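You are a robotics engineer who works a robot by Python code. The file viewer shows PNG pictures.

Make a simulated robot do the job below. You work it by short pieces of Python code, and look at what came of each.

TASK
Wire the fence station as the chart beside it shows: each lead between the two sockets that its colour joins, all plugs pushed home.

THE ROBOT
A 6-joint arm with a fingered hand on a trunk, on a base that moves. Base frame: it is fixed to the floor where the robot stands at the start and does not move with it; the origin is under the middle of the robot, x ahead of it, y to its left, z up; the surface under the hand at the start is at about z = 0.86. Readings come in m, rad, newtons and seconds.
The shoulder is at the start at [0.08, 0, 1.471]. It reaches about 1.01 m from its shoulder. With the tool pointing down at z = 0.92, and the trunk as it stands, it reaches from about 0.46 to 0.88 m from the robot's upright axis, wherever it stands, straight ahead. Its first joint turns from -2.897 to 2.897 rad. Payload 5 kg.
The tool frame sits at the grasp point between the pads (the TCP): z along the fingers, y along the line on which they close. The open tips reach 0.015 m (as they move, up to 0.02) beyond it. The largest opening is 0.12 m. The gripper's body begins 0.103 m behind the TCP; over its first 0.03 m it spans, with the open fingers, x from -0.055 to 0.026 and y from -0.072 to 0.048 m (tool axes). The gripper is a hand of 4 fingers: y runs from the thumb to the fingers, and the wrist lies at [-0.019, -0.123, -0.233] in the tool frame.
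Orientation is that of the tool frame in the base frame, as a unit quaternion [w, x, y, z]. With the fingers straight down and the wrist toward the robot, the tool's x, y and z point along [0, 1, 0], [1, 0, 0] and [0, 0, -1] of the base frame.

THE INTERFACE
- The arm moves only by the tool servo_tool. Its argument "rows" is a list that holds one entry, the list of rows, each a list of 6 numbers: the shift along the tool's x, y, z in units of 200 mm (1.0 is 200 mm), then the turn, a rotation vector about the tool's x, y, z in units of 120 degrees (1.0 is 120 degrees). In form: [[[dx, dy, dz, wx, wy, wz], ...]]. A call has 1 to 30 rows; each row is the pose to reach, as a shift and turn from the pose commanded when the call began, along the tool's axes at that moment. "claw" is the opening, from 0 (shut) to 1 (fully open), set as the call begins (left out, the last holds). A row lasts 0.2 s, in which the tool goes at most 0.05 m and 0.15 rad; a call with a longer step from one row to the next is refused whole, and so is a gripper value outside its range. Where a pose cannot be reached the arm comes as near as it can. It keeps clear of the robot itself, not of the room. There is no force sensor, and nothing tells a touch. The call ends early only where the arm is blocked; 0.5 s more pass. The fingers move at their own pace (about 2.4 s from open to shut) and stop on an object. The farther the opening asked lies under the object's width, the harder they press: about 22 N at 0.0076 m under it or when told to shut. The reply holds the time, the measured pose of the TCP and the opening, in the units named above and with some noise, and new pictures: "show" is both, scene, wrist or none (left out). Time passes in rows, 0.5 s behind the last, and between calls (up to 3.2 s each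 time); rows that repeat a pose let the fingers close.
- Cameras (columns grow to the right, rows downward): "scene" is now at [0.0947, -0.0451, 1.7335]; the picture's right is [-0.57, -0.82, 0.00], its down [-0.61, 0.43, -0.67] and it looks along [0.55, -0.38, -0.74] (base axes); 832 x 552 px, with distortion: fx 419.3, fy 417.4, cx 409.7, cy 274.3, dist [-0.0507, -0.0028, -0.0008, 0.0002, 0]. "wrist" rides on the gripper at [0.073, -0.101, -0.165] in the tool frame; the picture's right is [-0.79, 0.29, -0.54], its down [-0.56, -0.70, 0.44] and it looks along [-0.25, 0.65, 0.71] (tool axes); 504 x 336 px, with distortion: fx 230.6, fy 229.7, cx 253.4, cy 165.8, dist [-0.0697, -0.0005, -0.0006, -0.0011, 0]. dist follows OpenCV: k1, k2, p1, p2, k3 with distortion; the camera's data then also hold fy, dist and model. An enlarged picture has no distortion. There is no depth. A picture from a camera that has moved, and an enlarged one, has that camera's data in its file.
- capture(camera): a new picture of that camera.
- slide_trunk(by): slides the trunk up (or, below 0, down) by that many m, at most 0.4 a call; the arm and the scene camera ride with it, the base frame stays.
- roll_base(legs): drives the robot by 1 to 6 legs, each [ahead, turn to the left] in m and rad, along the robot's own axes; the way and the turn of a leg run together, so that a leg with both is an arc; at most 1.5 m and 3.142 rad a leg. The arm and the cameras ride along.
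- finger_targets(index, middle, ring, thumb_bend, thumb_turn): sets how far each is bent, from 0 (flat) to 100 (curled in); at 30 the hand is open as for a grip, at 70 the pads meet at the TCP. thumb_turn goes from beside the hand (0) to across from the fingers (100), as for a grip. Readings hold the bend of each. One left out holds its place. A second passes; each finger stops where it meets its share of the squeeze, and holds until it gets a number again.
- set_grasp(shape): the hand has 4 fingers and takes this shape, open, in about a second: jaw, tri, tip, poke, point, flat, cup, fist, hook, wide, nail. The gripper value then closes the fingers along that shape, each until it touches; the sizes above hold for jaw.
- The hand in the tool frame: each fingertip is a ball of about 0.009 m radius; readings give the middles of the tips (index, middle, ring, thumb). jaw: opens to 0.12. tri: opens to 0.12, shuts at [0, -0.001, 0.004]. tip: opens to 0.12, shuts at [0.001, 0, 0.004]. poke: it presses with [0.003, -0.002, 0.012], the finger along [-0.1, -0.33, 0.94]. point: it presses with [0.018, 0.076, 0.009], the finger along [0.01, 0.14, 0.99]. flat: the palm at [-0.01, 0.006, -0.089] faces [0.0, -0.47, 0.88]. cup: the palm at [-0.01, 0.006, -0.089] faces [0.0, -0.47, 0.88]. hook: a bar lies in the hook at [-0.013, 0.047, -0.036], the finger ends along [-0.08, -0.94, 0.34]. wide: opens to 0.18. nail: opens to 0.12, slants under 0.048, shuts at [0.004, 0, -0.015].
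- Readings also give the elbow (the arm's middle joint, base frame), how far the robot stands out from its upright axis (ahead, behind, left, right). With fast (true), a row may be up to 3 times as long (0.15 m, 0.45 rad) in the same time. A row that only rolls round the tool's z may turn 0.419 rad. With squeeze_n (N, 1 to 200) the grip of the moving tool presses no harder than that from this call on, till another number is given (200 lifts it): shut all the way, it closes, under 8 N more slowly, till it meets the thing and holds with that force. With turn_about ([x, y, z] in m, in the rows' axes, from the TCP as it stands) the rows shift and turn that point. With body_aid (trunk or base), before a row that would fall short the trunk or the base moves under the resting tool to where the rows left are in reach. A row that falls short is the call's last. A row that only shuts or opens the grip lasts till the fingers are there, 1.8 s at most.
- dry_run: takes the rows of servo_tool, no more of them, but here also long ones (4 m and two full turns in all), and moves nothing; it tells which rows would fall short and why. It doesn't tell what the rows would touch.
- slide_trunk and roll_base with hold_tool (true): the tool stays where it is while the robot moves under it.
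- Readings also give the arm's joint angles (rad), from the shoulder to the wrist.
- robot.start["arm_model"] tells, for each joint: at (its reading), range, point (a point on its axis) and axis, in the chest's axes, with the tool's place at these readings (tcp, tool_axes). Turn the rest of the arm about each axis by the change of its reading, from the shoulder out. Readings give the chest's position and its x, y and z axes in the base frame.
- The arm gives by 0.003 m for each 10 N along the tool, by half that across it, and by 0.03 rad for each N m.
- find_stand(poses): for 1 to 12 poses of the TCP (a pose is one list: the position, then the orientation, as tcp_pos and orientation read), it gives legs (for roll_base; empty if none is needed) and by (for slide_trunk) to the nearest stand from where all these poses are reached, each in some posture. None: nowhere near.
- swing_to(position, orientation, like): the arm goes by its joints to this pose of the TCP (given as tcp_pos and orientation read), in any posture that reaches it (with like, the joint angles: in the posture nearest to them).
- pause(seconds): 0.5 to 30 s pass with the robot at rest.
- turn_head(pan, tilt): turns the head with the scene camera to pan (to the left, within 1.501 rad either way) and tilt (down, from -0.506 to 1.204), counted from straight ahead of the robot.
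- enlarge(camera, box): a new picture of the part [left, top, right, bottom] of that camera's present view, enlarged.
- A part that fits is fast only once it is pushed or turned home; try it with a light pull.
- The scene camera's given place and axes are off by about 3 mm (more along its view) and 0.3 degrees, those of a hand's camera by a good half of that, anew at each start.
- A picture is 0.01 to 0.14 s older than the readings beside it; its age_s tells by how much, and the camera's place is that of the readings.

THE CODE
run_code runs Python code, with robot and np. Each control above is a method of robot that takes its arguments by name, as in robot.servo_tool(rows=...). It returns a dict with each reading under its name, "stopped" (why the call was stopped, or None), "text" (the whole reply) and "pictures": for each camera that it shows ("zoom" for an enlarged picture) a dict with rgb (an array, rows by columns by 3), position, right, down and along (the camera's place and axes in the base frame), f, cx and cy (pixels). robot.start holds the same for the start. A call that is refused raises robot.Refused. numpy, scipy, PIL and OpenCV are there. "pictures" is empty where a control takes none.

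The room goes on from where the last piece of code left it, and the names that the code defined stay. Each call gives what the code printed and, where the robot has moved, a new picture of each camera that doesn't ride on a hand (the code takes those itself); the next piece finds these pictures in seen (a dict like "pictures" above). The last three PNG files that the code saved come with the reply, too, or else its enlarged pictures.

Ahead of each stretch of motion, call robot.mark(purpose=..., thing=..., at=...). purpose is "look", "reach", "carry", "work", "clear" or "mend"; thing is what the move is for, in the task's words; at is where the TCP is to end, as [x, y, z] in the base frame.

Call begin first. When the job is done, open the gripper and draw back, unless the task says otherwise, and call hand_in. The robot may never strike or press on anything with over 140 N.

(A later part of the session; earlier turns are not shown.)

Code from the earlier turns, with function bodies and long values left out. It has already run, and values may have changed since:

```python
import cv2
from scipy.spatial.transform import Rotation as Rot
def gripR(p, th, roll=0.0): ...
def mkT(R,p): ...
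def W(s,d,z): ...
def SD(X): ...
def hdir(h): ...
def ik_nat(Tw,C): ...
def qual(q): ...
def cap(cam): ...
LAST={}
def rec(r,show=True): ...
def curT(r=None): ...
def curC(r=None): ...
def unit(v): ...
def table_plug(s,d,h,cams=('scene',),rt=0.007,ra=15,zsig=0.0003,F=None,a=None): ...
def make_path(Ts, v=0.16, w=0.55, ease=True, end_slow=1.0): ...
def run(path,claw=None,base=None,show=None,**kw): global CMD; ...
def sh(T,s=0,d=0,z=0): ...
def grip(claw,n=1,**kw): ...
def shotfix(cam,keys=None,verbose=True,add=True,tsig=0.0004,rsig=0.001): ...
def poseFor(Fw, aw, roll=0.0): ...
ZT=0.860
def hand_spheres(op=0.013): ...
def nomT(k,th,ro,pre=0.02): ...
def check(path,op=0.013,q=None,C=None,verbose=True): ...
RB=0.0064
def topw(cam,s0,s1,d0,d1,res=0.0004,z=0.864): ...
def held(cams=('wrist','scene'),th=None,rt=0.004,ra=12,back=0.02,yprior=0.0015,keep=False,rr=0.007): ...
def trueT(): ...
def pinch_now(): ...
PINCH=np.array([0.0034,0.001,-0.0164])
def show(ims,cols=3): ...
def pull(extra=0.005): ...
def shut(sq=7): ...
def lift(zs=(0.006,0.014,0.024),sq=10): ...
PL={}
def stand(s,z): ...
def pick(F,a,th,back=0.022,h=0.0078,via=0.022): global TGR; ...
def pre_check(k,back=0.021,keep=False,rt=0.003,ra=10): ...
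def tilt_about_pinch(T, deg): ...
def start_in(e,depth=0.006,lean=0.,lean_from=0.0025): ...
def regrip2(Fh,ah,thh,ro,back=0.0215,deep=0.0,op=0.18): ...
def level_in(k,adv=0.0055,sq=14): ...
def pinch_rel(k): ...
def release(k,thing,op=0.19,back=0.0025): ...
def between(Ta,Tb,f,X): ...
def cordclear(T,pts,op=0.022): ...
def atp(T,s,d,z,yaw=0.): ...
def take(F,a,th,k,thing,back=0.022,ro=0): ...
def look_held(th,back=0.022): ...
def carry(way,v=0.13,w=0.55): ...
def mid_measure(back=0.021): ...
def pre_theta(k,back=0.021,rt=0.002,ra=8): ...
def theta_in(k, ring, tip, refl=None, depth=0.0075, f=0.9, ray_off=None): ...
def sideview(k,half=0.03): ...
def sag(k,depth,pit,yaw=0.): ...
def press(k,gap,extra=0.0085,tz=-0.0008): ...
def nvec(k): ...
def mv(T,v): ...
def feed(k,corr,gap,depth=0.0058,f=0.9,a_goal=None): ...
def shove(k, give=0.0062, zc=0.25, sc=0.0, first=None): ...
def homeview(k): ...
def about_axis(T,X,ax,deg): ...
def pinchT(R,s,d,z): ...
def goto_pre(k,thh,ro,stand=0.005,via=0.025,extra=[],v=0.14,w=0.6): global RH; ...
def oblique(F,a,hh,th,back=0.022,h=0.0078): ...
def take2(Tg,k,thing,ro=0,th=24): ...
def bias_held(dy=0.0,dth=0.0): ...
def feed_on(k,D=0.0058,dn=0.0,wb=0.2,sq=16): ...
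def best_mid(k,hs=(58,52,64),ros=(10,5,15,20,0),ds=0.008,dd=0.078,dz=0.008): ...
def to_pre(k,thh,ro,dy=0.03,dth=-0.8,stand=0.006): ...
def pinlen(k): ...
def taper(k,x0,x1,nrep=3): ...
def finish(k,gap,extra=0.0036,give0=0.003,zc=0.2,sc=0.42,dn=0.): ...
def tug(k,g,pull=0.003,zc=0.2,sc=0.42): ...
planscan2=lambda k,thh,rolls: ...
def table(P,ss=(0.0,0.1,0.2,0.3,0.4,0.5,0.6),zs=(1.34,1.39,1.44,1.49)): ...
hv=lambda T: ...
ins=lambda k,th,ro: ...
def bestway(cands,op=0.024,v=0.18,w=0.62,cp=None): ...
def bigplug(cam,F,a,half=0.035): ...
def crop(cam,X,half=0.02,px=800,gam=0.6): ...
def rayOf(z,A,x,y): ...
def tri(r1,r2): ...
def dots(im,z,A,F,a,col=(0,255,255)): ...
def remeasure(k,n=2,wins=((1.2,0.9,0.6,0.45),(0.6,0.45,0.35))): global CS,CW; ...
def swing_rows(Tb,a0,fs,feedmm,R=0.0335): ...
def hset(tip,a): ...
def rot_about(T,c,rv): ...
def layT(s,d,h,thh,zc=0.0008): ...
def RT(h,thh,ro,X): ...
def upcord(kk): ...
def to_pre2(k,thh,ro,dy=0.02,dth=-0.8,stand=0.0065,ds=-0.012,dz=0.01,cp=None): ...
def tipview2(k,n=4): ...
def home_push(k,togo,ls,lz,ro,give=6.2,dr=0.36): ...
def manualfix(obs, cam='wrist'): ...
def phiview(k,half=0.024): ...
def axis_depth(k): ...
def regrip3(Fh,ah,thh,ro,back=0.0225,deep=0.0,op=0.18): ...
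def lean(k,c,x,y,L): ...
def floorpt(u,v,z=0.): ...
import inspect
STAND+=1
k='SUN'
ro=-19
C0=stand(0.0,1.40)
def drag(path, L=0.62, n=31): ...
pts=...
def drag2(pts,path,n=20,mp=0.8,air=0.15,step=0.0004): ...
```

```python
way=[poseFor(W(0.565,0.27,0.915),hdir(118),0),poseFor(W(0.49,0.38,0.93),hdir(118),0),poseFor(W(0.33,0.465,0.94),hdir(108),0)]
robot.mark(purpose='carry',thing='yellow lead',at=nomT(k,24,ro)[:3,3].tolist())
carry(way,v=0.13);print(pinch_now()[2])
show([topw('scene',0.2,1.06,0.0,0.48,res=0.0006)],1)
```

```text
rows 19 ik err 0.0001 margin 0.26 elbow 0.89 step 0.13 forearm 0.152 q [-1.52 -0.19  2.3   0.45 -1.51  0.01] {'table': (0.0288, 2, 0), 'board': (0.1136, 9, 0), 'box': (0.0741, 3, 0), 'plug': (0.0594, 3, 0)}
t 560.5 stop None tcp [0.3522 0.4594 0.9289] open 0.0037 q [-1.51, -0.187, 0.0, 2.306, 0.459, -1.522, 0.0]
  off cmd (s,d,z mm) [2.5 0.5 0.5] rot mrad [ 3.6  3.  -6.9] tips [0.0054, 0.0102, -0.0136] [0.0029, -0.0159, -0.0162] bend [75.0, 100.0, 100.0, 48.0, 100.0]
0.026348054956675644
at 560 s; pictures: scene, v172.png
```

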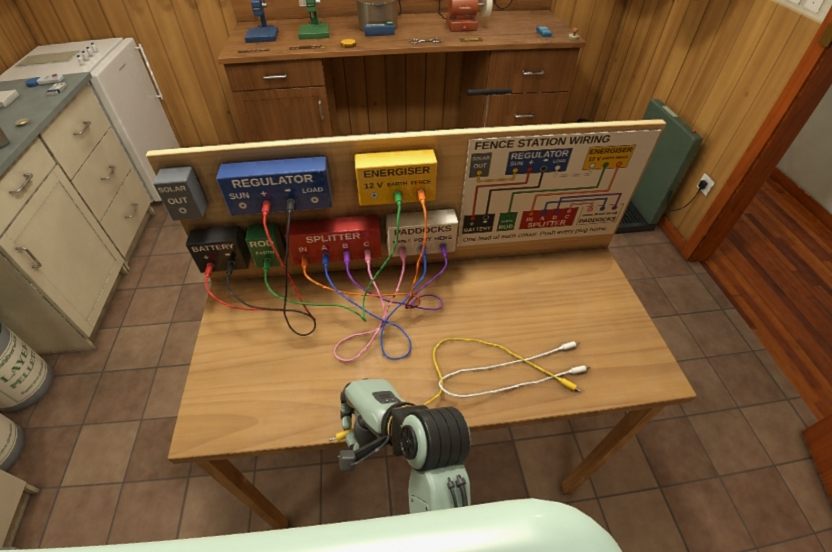

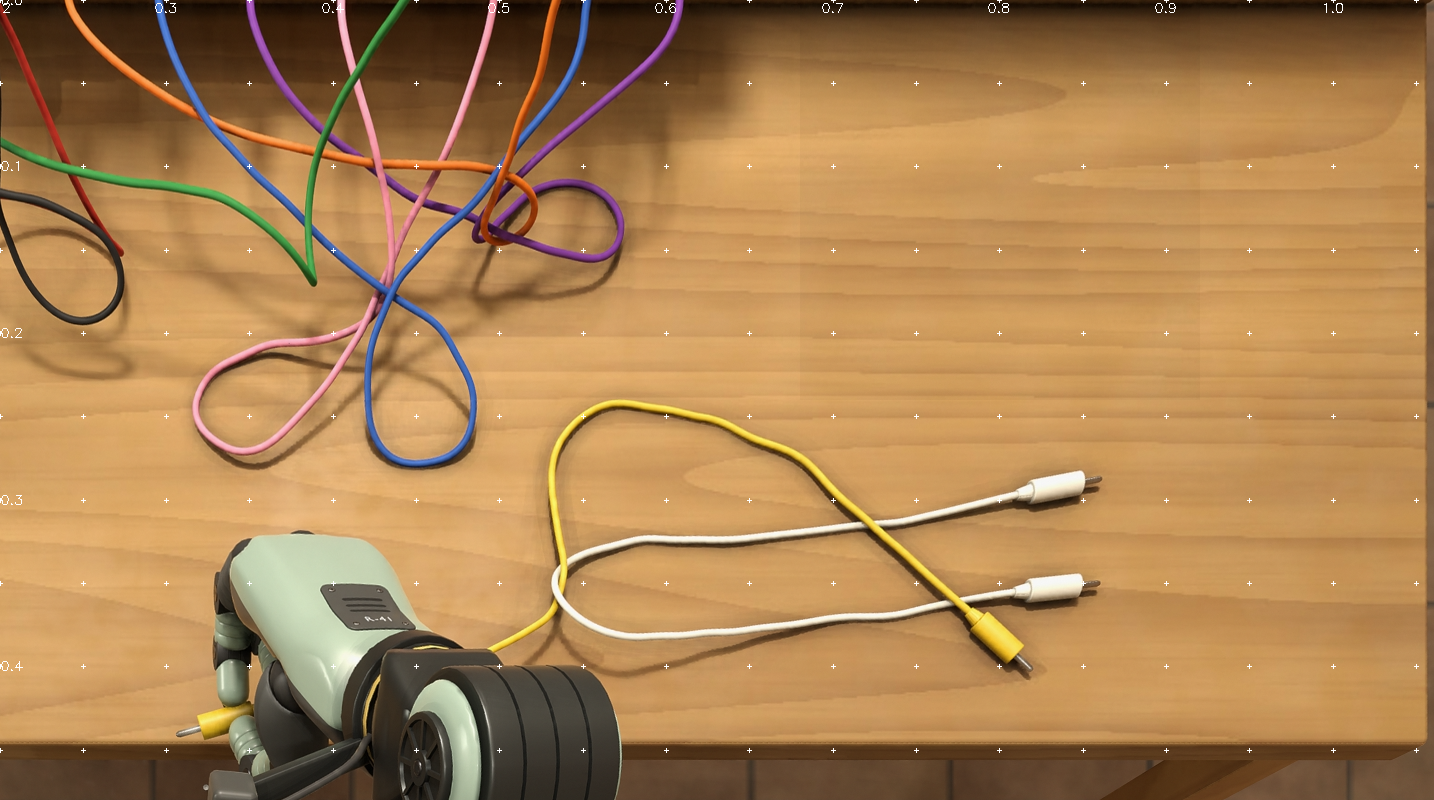

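```python
shotfix('scene',add=False,verbose=False)
F,a,ims=held(('wrist',),th=22,back=0.0224)
c1=crop('scene',W(0.54,0.35,0.875),0.06,px=800,gam=0.8);c2=crop('scene',W(0.81,0.35,0.866),0.07,px=800,gam=0.8)
show([c1[0],c2[0],ims[0],cap('wrist')['rgb']],2)
for n_,(s_,d_,h_) in {'W1':(0.835,0.352,-85),'W2':(0.835,0.292,-80),'Y2':(0.80,0.385,-137)}.items():
    F_,a_,_=table_plug(s_,d_,h_);PL[n_]=(F_,a_)
F_,a_=PL['W1']
table({'W1 %d'%h:hv(oblique(F_,a_,h,24,0.0235)) for h in(-55,-60,-65,-70,-75)},ss=(0.3,0.34,0.38,0.42,0.46),zs=(1.36,1.40,1.44))
table({'12V':ins('12V',24,-19),'LOAD':ins('LOAD',24,18)},ss=(0.3,0.34,0.38,0.42,0.46),zs=(1.36,1.40,1.44))
```

```text
held tip [36.1 -2.7  2.7] a [ 0.923 -0.088  0.375] theta 22.1 front 22.7 off axis [-1.6  0.4  4. ] a.y 0.037 tips 26.3 ['21:-0.02 13:0.05 5:0.08 6:-0.08 2:-0.04 3:0.12']
plug mid [0.83   0.3541 0.8665] head -84.2 pitch 0.2 score 18.8 ['28:0.15 16:0.03 3:0.09 6:0.03 4:0.05 3:-0.04']
plug mid [0.8314 0.2939 0.8665] head -79.4 pitch 0.2 score 18.6 ['27:0.16 16:0.04 3:0.19 6:0.02 2:0.09 3:-0.02']
plug mid [0.7969 0.3839 0.8665] head -132.4 pitch -0.4 score 20.3 ['28:0.10 10:0.00 5:0.15 6:0.02 3:0.24 3:0.10']
W1 -55          41  33  26  19  13 |  49  41  34  27  21 |  27  48  43  35  29
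W1 -60          37  29  22  15   9 |  37  38  30  23  16 |   0  36  39  31  25
W1 -65          35  26  18  11   5 |  20  35  26  19  12 |   .  19  36  28  21
W1 -70          28  23  15   8   1 |   .  30  23  16   9 |   .   .  26  25  18
W1 -75           .  21  12   5   . |   .   5  21  13   6 |   .   .   .  23  15
12V             37  33  30  27  24 |  42  38  34  31  28 |  47  43  39  35  32
LOAD             5   4   4   4   5 |  11  10  10  10  11 |  18  17  17  17  17
at 560 s; pictures: v173.png
```

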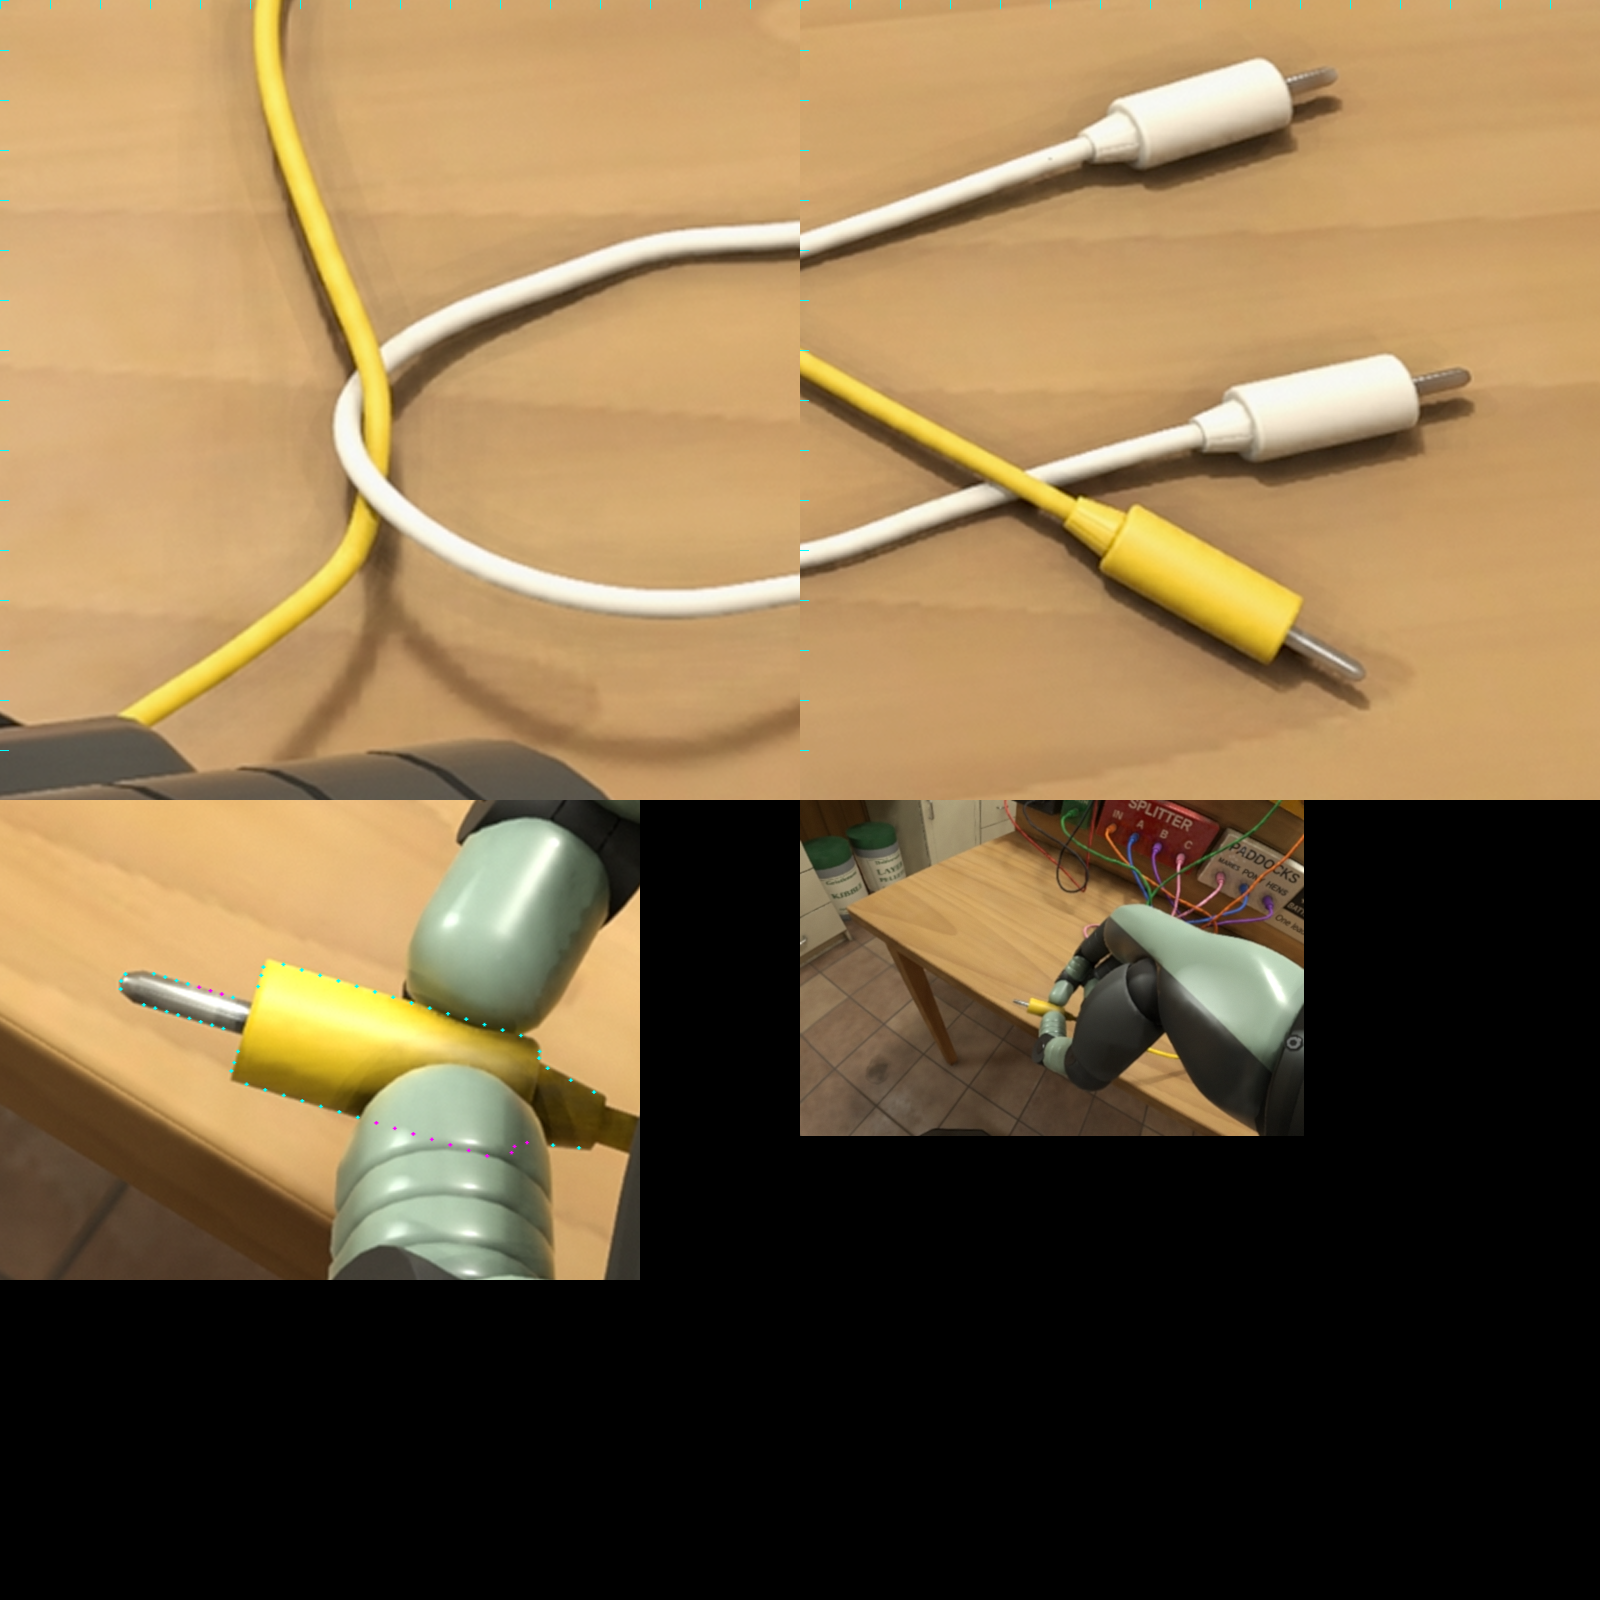

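```python
Tl=layT(0.32,0.395,100,22)
T=trueT();path=make_path([T,sh(Tl,d=0.006,z=0.02),Tl],v=0.11,end_slow=1.4);ok,q=check(path,0.008)
print('pinch h',SD(Tl[:3,:3]@PINCH+Tl[:3,3])[2]-ZT)
if ok:
    robot.mark(purpose='mend',thing='yellow lead',at=Tl[:3,3].tolist());run(path,base=T)
    T=trueT();print(SD(T[:3,:3]@PINCH+T[:3,3])[2]-ZT)
    grip(0.195)
    r=robot.slide_trunk(by=0.045);rec(r);STAND+=1;CMD=curT();SH0=SD(curC()[:3,:3]@[0.08,0,0]+curC()[:3,3]);print(SH0,r['stopped'])
    shotfix('scene',add=False)
    show([topw('scene',0.2,1.06,0.0,0.48,res=0.0006)],1)
```

```text
rows 9 ik err 0.0001 margin 0.27 elbow 1.99 step 0.06 forearm 0.140 q [-1.62 -0.09  1.99  0.4  -1.28  0.01] {'table': (0.0077, 2, 8), 'board': (0.3278, 3, 8), 'box': (0.2852, 3, 7), 'plug': (0.2491, 9, 7)}
pinch h 0.012630830957435002
t 562.5 stop None tcp [0.3231 0.3949 0.8558] open 0.004 q [-1.611, -0.091, 0.0, 1.99, 0.401, -1.276, 0.002]
  off cmd (s,d,z mm) [ 1.1  0.  -0.4] rot mrad [ 0.3 -2.8 -2.2] tips [0.0054, 0.0102, -0.0136] [0.004, -0.0155, -0.0155] bend [75.0, 100.0, 100.0, 48.0, 100.0]
0.011597965808858302
t 564.0 stop None tcp [0.3232 0.3939 0.8549] open 0.0253 q [-1.613, -0.093, 0.0, 1.99, 0.4, -1.274, 0.002]
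  tips [0.0045, 0.0203, -0.0151] [0.0032, -0.0229, -0.0158] bend [72.0, 93.0, 95.0, 48.0, 100.0]
t 565.2 stop None tcp [0.3234 0.3935 0.8987] open 0.0249 q [-1.613, -0.091, 0.0, 1.991, 0.4, -1.276, 0.003]
[0.4634 0.8329 1.4435] None
 fix scene ['OUT', 'SUN', 'LOAD', '12V'] [-0.15 -0.09  0.08  0.1   0.05 -0.19] rms 0.03
at 565 s; pictures: scene, v174.png
```

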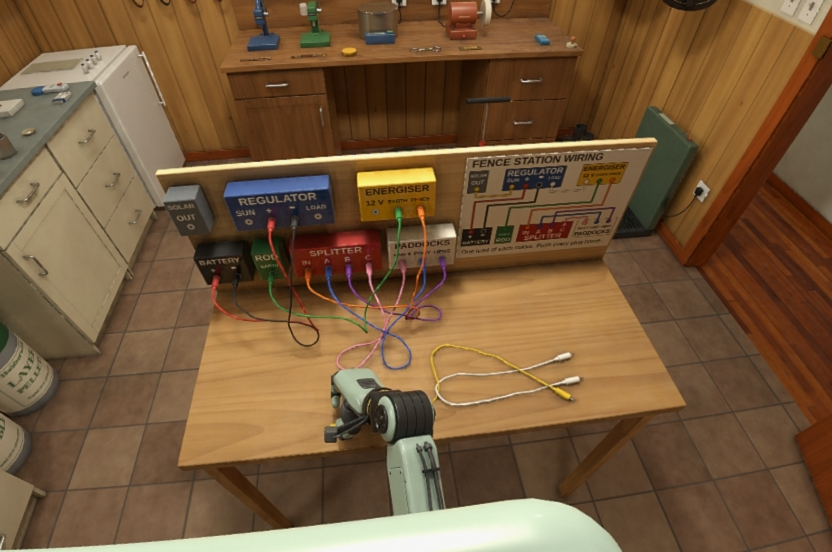

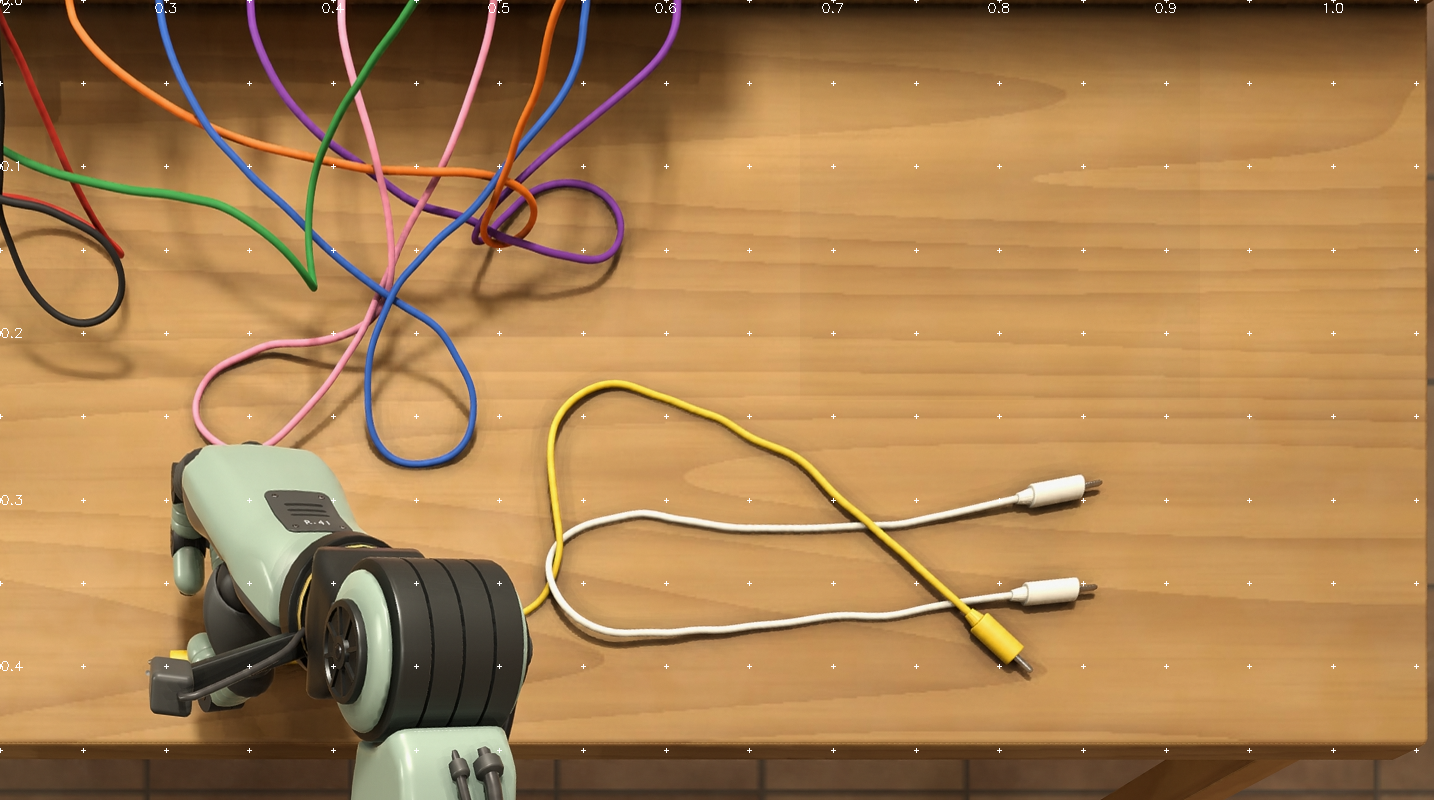

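```python
F,a,_=table_plug(0,0,0,F=PL['W1'][0],a=PL['W1'][1]);PL['W1']=(F,a)
Th=sh(oblique(F,a,-69,24,0.0235),z=0.033);T=trueT()
def gT(s_,d_,z_,h,th=24): R=gripR(hdir(h),th);return mkT(R,W(s_,d_,z_)-R@PINCH)
c=[[T,gT(0.50,d_,0.945,45),gT(0.72,d_-0.01,0.94,-25),Th] for d_ in(0.33,0.36,0.39)]
bestway(c)
path=make_path(c[1],v=0.18,w=0.66);ok,q=check(path,0.024)
if ok:
    robot.mark(purpose='reach',thing='white lead',at=Th[:3,3].tolist());run(path,base=T)
    shotfix('wrist',add=False,tsig=0.001)
    F2,a2,ims=table_plug(0,0,0,cams=('wrist',),rt=0.004,ra=8,F=F,a=a);show(ims+[cap('wrist')['rgb']],2)
```

```text
plug mid [0.8283 0.3559 0.8665] head -84.5 pitch 0.1 score 18.8 ['28:0.06 16:0.09 4:0.06 6:0.02 4:0.08 3:-0.03']
[(np.float64(0.186), 27, None), (np.float64(0.186), 27, None), (np.float64(0.186), 27, None)]
rows 26 ik err 0.0001 margin 0.19 elbow 1.03 step 0.13 forearm 0.159 q [-1.2   0.57  1.03 -0.73 -1.82  2.45] {'table': (0.0358, 2, 25), 'board': (0.2158, 17, 25), 'box': (0.1828, 17, 25), 'plug': (0.18, 17, 25)}
t 570.7 stop None tcp [0.8249 0.3528 0.885 ] open 0.0249 q [-1.203, 0.571, 0.0, 1.018, -0.728, -1.819, 2.454]
  off cmd (s,d,z mm) [ 2.1 -1.7  0.6] rot mrad [-3.4  1.1  3.9] tips [0.0045, 0.0203, -0.0151] [0.0039, -0.0225, -0.0161] bend [72.0, 93.0, 95.0, 48.0, 100.0]
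 fix wrist [] [0. 0. 0. 0. 0. 0.] rms 0.00
plug mid [0.8284 0.3565 0.8667] head -83.6 pitch 0.3 score 18.6 ['18:0.05 16:0.02 4:0.03 6:0.00 0:0.00 3:0.18']
at 571 s; pictures: scene, v175.png
```

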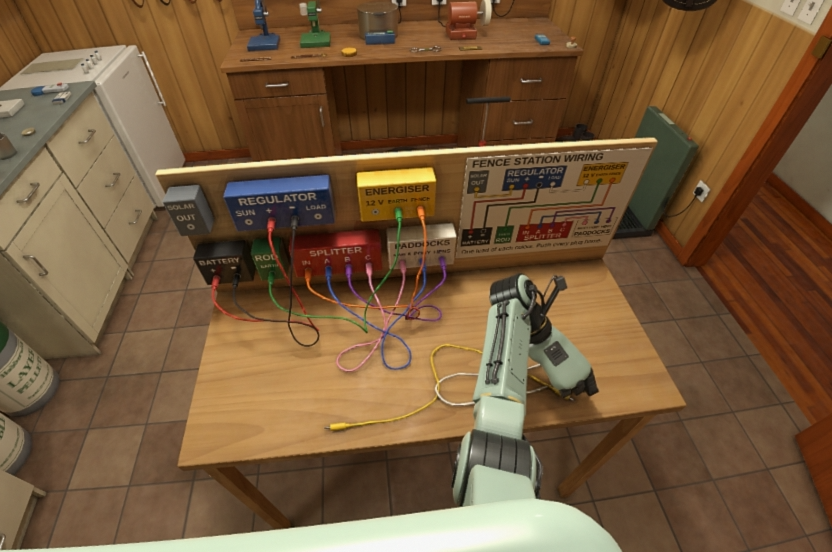

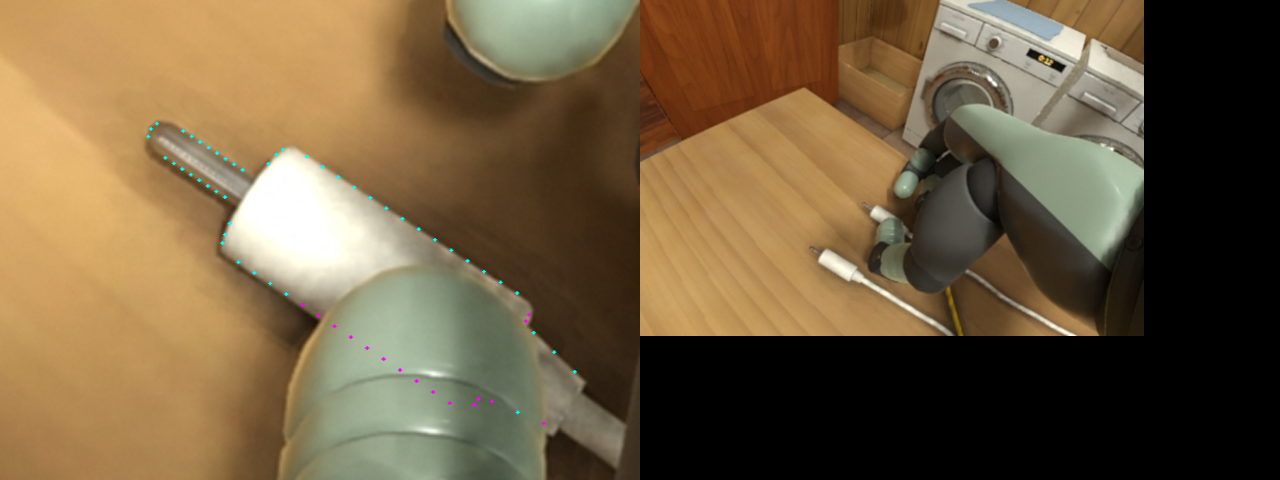

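```python
Tg=oblique(F2,a2,-70,24,back=0.0235)
H=hand_spheres(0.024);P=H[:,:3]@Tg[:3,:3].T+Tg[:3,3]
Fy,ay=PL['Y2'];pts=[Fy-x*ay for x in np.linspace(0,0.03,7)]
for i,(p,r_) in enumerate(zip(P,H[:,3])):
    x=SD(p)
    if x[2]-r_-ZT<0.03: print(i,np.round(x,3),r_,'table %.4f'%(x[2]-r_-ZT),'Y2 %.4f'%(min(np.linalg.norm(p-c_) for c_ in pts)-r_-RB))
print(LAST['fingertips'],[np.round(SD(Tg[:3,:3]@np.array(t)+Tg[:3,3]),3) for t in LAST['fingertips']])
print(qual(ik_nat(Tg,curC())))
```

```text
0 [0.828 0.376 0.867] 0.009 table -0.0021 Y2 0.0111
1 [0.811 0.336 0.869] 0.009 table -0.0003 Y2 0.0305
2 [0.831 0.393 0.873] 0.01 table 0.0028 Y2 0.0078
3 [0.831 0.411 0.897] 0.012 table 0.0247 Y2 0.0232
5 [0.81  0.397 0.88 ] 0.011 table 0.0094 Y2 -0.0029
6 [0.8   0.369 0.88 ] 0.01 table 0.0104 Y2 0.0029
7 [0.786 0.401 0.878] 0.011 table 0.0073 Y2 0.0056
8 [0.776 0.372 0.881] 0.01 table 0.0105 Y2 0.0008
11 [0.799 0.313 0.877] 0.0125 table 0.0048 Y2 0.0446
[[0.0045, 0.0203, -0.0151], [-0.0118, -0.0047, -0.0562], [-0.033, -0.0091, -0.0647], [0.0039, -0.0225, -0.0161]] [array([0.828, 0.375, 0.867]), array([0.79 , 0.362, 0.898]), array([0.767, 0.366, 0.897]), array([0.812, 0.335, 0.868])]
0.263259271971755
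at 571 s; pictures: none, as the robot has not moved
```

```python
def rolled(T,a,deg):
    c=T[:3,:3]@PINCH+T[:3,3];R=Rot.from_rotvec(unit(a)*np.radians(deg)).as_matrix();return mkT(R@T[:3,:3],c-R@T[:3,:3]@PINCH)
best=None
for dg in (-3.5,3.5):
    Tg=rolled(oblique(F2,a2,-70,22,back=0.0235,h=0.0083),hdir(-70),dg);P=H[:,:3]@Tg[:3,:3].T+Tg[:3,3]
    cl=min(min(np.linalg.norm(p-c_) for c_ in pts)-r_-RB for p,r_ in zip(P,H[:,3]));print(dg,cl,[round(SD(P[i])[2]-H[i,3]-ZT,4) for i in(0,1,2,11)],qual(ik_nat(Tg,curC())))
    if best is None or cl>best[0]: best=(cl,Tg)
k='12V';ro=-19
ok=take2(best[1],k,'white lead',ro=ro)
if ok: look_held(22,0.0235)
```

```text
-3.5 0.000161671687878894 [np.float64(-0.0004), np.float64(-0.0012), np.float64(0.0056), np.float64(0.0024)] 0.24978275590269838
3.5 -0.003460682593104757 [np.float64(-0.0029), np.float64(0.0017), np.float64(0.001), np.float64(0.0085)] 0.25726009702601726
rows 4 ik err 0.0000 margin 0.19 elbow 0.77 step 0.09 forearm 0.123 q [-1.21  0.65  0.77 -0.72 -1.76  2.54] {'table': (0.0024, 11, 3), 'board': (0.201, 17, 3), 'box': (0.1644, 17, 3), 'plug': (0.1536, 17, 3)}
t 571.7 stop None tcp [0.824  0.3589 0.8551] open 0.025 q [-1.203, 0.634, 0.0, 0.803, -0.724, -1.763, 2.52]
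  off cmd (s,d,z mm) [1.3 2.5 3.3] rot mrad [ 1.4  3.3 -3. ] tips [0.0045, 0.0203, -0.0151] [0.0042, -0.0214, -0.0174] bend [72.0, 93.0, 95.0, 48.0, 100.0]
 pinch height 11.1
t 573.4 stop None tcp [0.8241 0.36   0.8537] open 0.0077 q [-1.201, 0.634, 0.0, 0.803, -0.724, -1.761, 2.52]
  tips [0.006, 0.0106, -0.0155] [0.0046, -0.016, -0.0185] bend [75.0, 97.0, 99.0, 48.0, 100.0]
 tips apart 26.8
t 574.5 stop None tcp [0.8241 0.3604 0.8751] open 0.0048 q [-1.201, 0.609, 0.0, 0.908, -0.737, -1.826, 2.461]
  off cmd (s,d,z mm) [ 1.3  3.9 -0.7] rot mrad [ 0.  -1.2 -1.9] tips [0.0059, 0.0108, -0.0132] [0.0033, -0.0156, -0.0157] bend [75.0, 99.0, 100.0, 48.0, 100.0]
 held tip [37.3 -0.8 -0.1] a [ 0.95  -0.011  0.312] theta 18.2 front 22.0 off axis [-1.1 -1.1  3.3] a.y 0.112 tips 26.6 ['19:0.04 14:0.01 4:0.18 6:-0.02 2:-0.16 3:-0.02']
at 575 s; pictures: scene, v176.png
```

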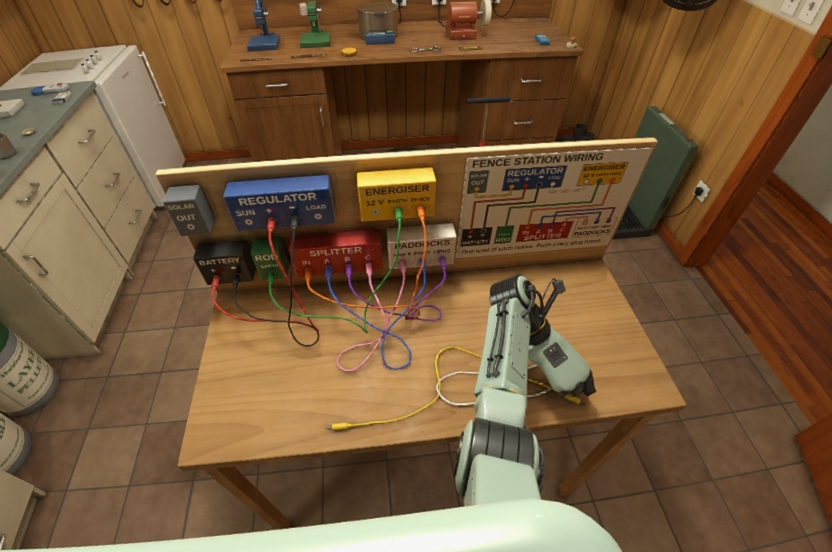

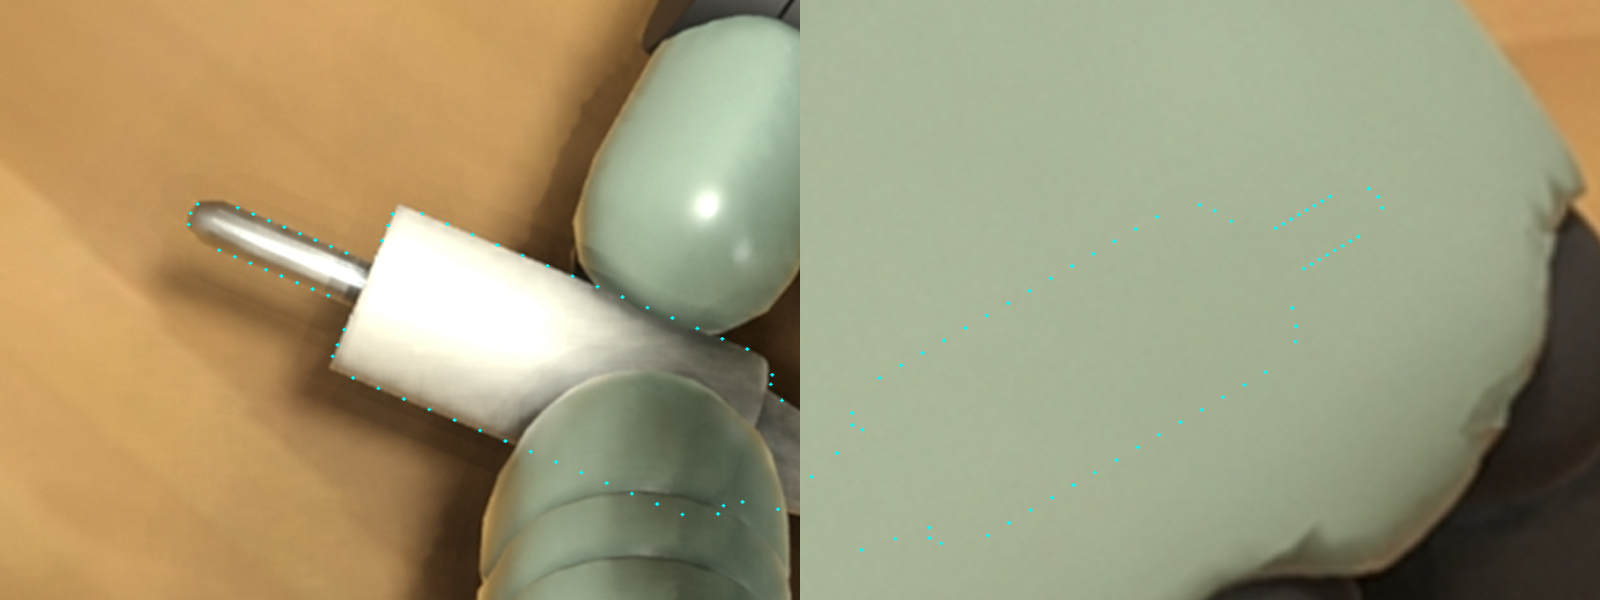

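```python
way=[poseFor(W(0.858,0.40,0.905),hdir(-62),0),poseFor(W(0.84,0.43,0.96),hdir(-45),0),poseFor(W(0.74,0.38,1.05),hdir(-5),0)]
robot.mark(purpose='mend',thing='white lead',at=way[-1][:3,3].tolist())
carry(way,v=0.12);print(pinch_now()[2])
shotfix('scene',add=False,verbose=False)
c1=crop('scene',W(0.64,0.35,0.9),0.2,px=1000,gam=0.8)
show([c1[0],cv2.resize(cap('wrist')['rgb'],None,fx=1.9,fy=1.9)],2)
```

```text
rows 15 ik err 0.0000 margin 0.15 elbow 0.92 step 0.17 forearm 0.146 q [-1.18  0.16  2.16 -0.54 -1.79  1.12] {'table': (0.0255, 11, 0), 'board': (0.2074, 17, 0), 'box': (0.174, 17, 0), 'plug': (0.1696, 17, 0)}
t 578.2 stop None tcp [0.74   0.4052 1.0398] open 0.0045 q [-1.171, 0.162, 0.0, 2.166, -0.539, -1.791, 1.114]
  off cmd (s,d,z mm) [1.4 3.4 1.5] rot mrad [-2.   4.5  2.7] tips [0.0056, 0.0103, -0.0136] [0.0044, -0.0162, -0.0169] bend [75.0, 99.0, 100.0, 48.0, 100.0]
0.02673162920586772
at 578 s; pictures: scene, v177.png
```

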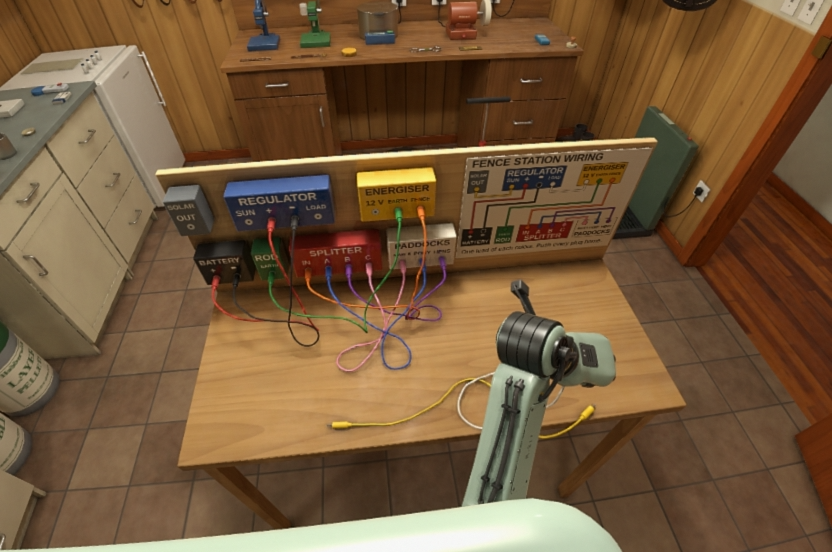

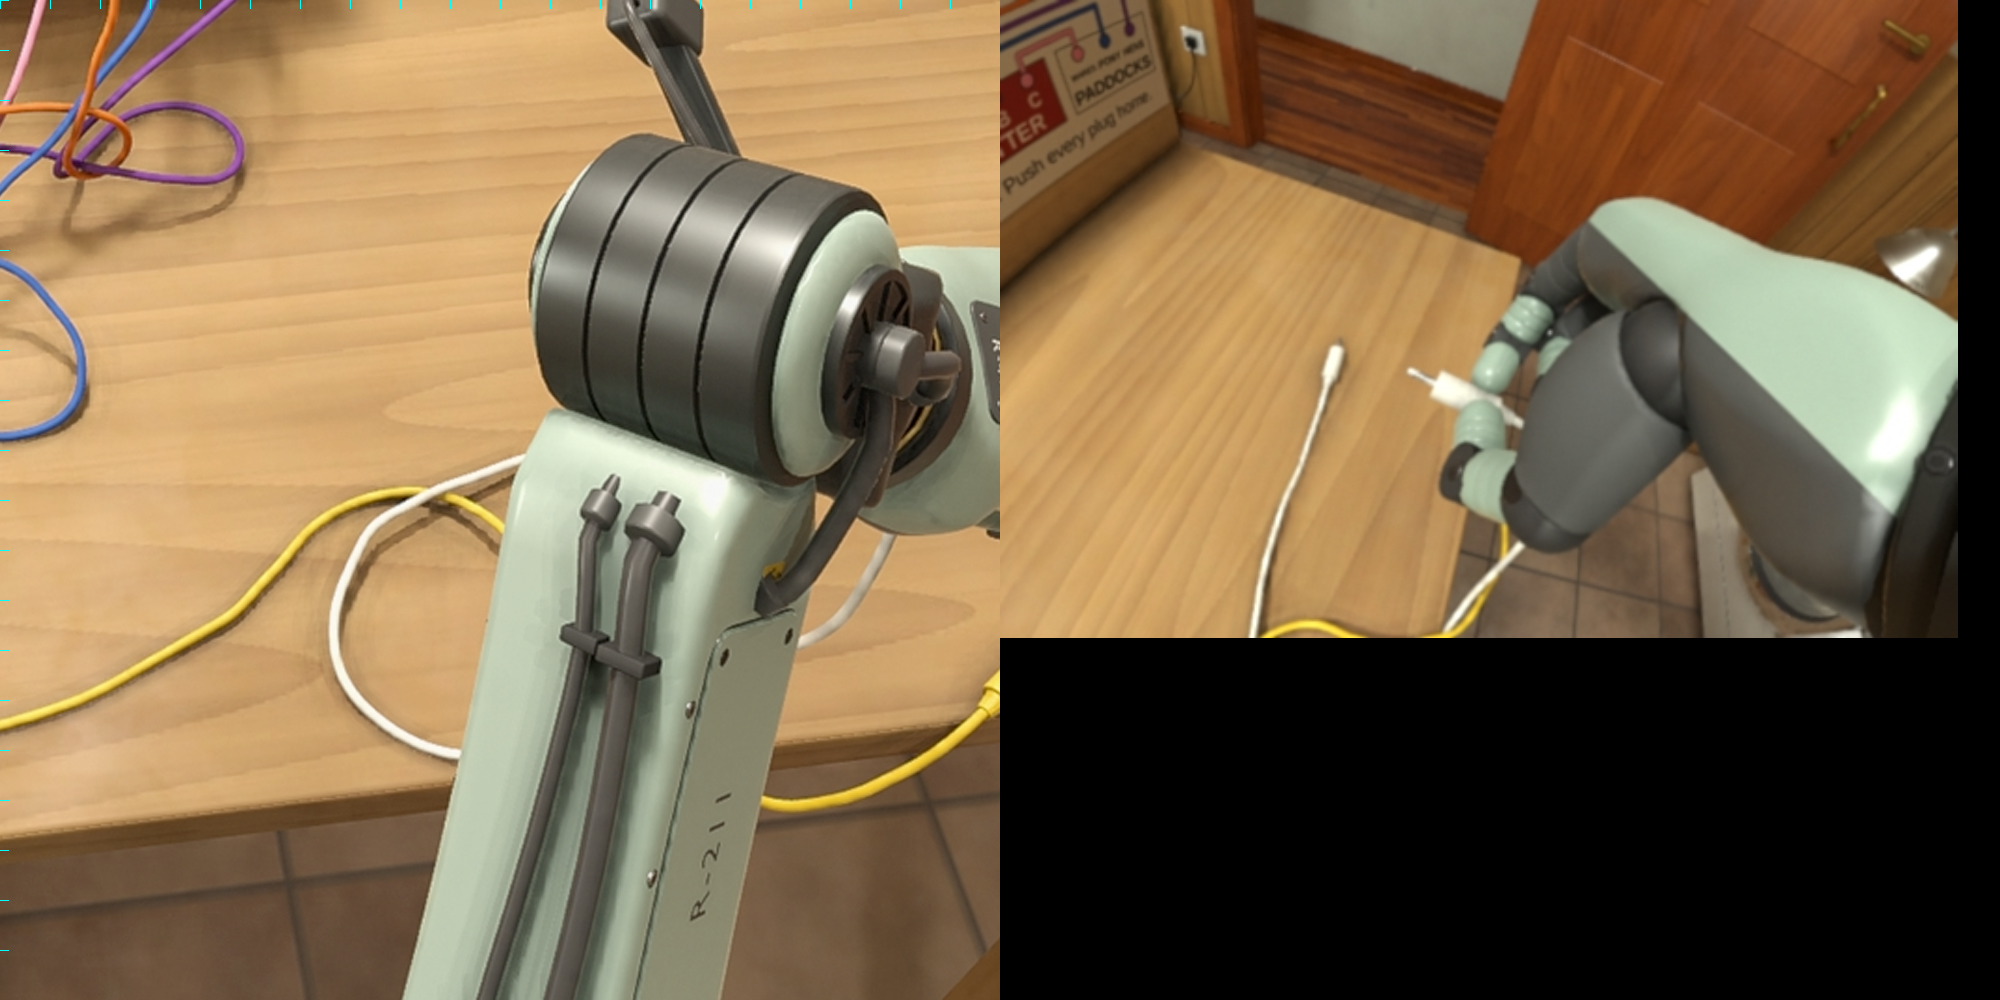

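```python
z1=robot.enlarge(camera='wrist',box=[120,236,300,335])['pictures']['zoom']['rgb']
z2=robot.enlarge(camera='scene',box=[520,370,620,450])['pictures']['zoom']['rgb']
z3=robot.enlarge(camera='scene',box=[430,355,520,440])['pictures']['zoom']['rgb']
show([cv2.resize(z,(960,int(960*z.shape[0]/z.shape[1]))) for z in(z1,z2,z3)]+[topw('wrist',0.55,1.0,0.2,0.55,res=0.0005)],2)
```

```text
at 578 s; pictures: v178.png
```

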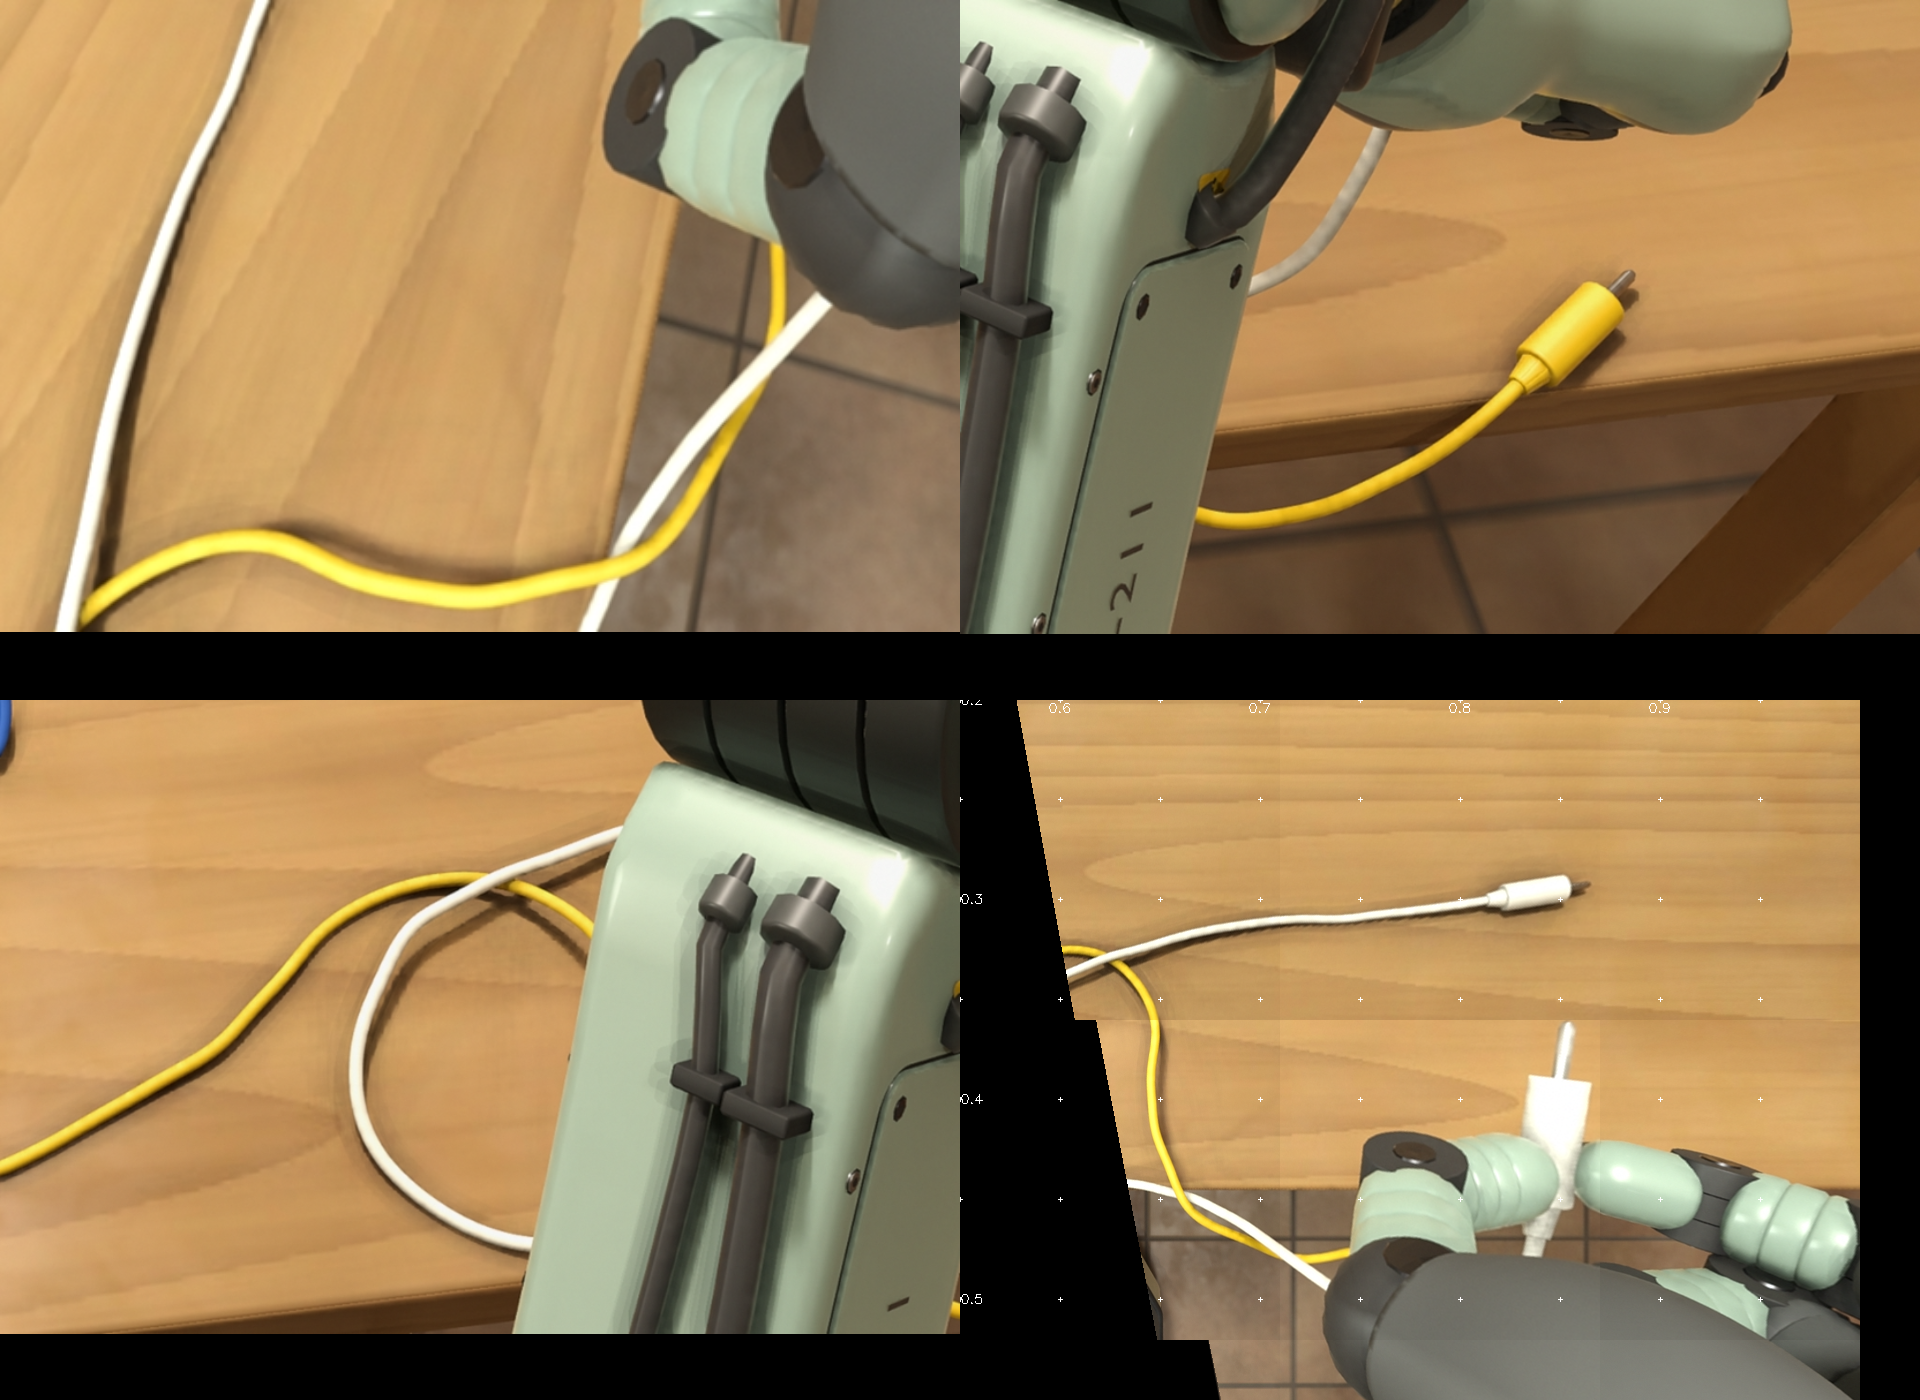

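```python
F,a,ims=held(('wrist',),th=18,back=0.022)
SCAM=cap('scene')['position']
Tm=None
for ds in(-0.012,-0.025,-0.035):
    Tm=best_mid(k,hs=(46,52,58,64),ds=ds,dd=0.08,dz=0.012)
    if Tm is not None: print(ds,cordclear(Tm,upcord('EARTH')+upcord('FENCE'),0.008))
    if Tm is not None and cordclear(Tm,upcord('EARTH')+upcord('FENCE'),0.008)>0.005: break
way=[poseFor(W(0.735,0.26,1.06),hdir(10),0),poseFor(W(0.58,0.22,1.13),hdir(35),5),Tm]
path=make_path([trueT()]+way,v=0.12,w=0.55);check(path,0.008);print([round(cordclear(T,upcord('EARTH')+upcord('FENCE'),0.008),3) for T in path])
```

```text
held tip [37.8  1.1  0.1] a [0.959 0.024 0.283] theta 16.4 front 22.2 off axis [-1.6  0.2  5.3] a.y 0.101 tips 26.7 ['19:0.02 16:0.05 4:0.09 6:-0.02 2:-0.09 3:0.09']
 mid [64.    10.     0.005 29.676  0.239]
-0.012 0.02259591060413807
rows 23 ik err 0.0000 margin 0.14 elbow 1.57 step 0.08 forearm 0.222 q [-1.53  0.73  1.57  0.04 -1.77  0.53] {'table': (0.1921, 2, 0), 'board': (0.076, 3, 22), 'box': (0.03, 3, 22), 'plug': (0.0226, 3, 21)}
[np.float64(0.282), np.float64(0.272), np.float64(0.256), np.float64(0.241), np.float64(0.228), np.float64(0.217), np.float64(0.213), np.float64(0.201), np.float64(0.187), np.float64(0.176), np.float64(0.166), np.float64(0.155), np.float64(0.14), np.float64(0.122), np.float64(0.102), np.float64(0.082), np.float64(0.065), np.float64(0.051), np.float64(0.043), np.float64(0.028), np.float64(0.023), np.float64(0.023), np.float64(0.023)]
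at 578 s; pictures: 4867_zoom.png
```

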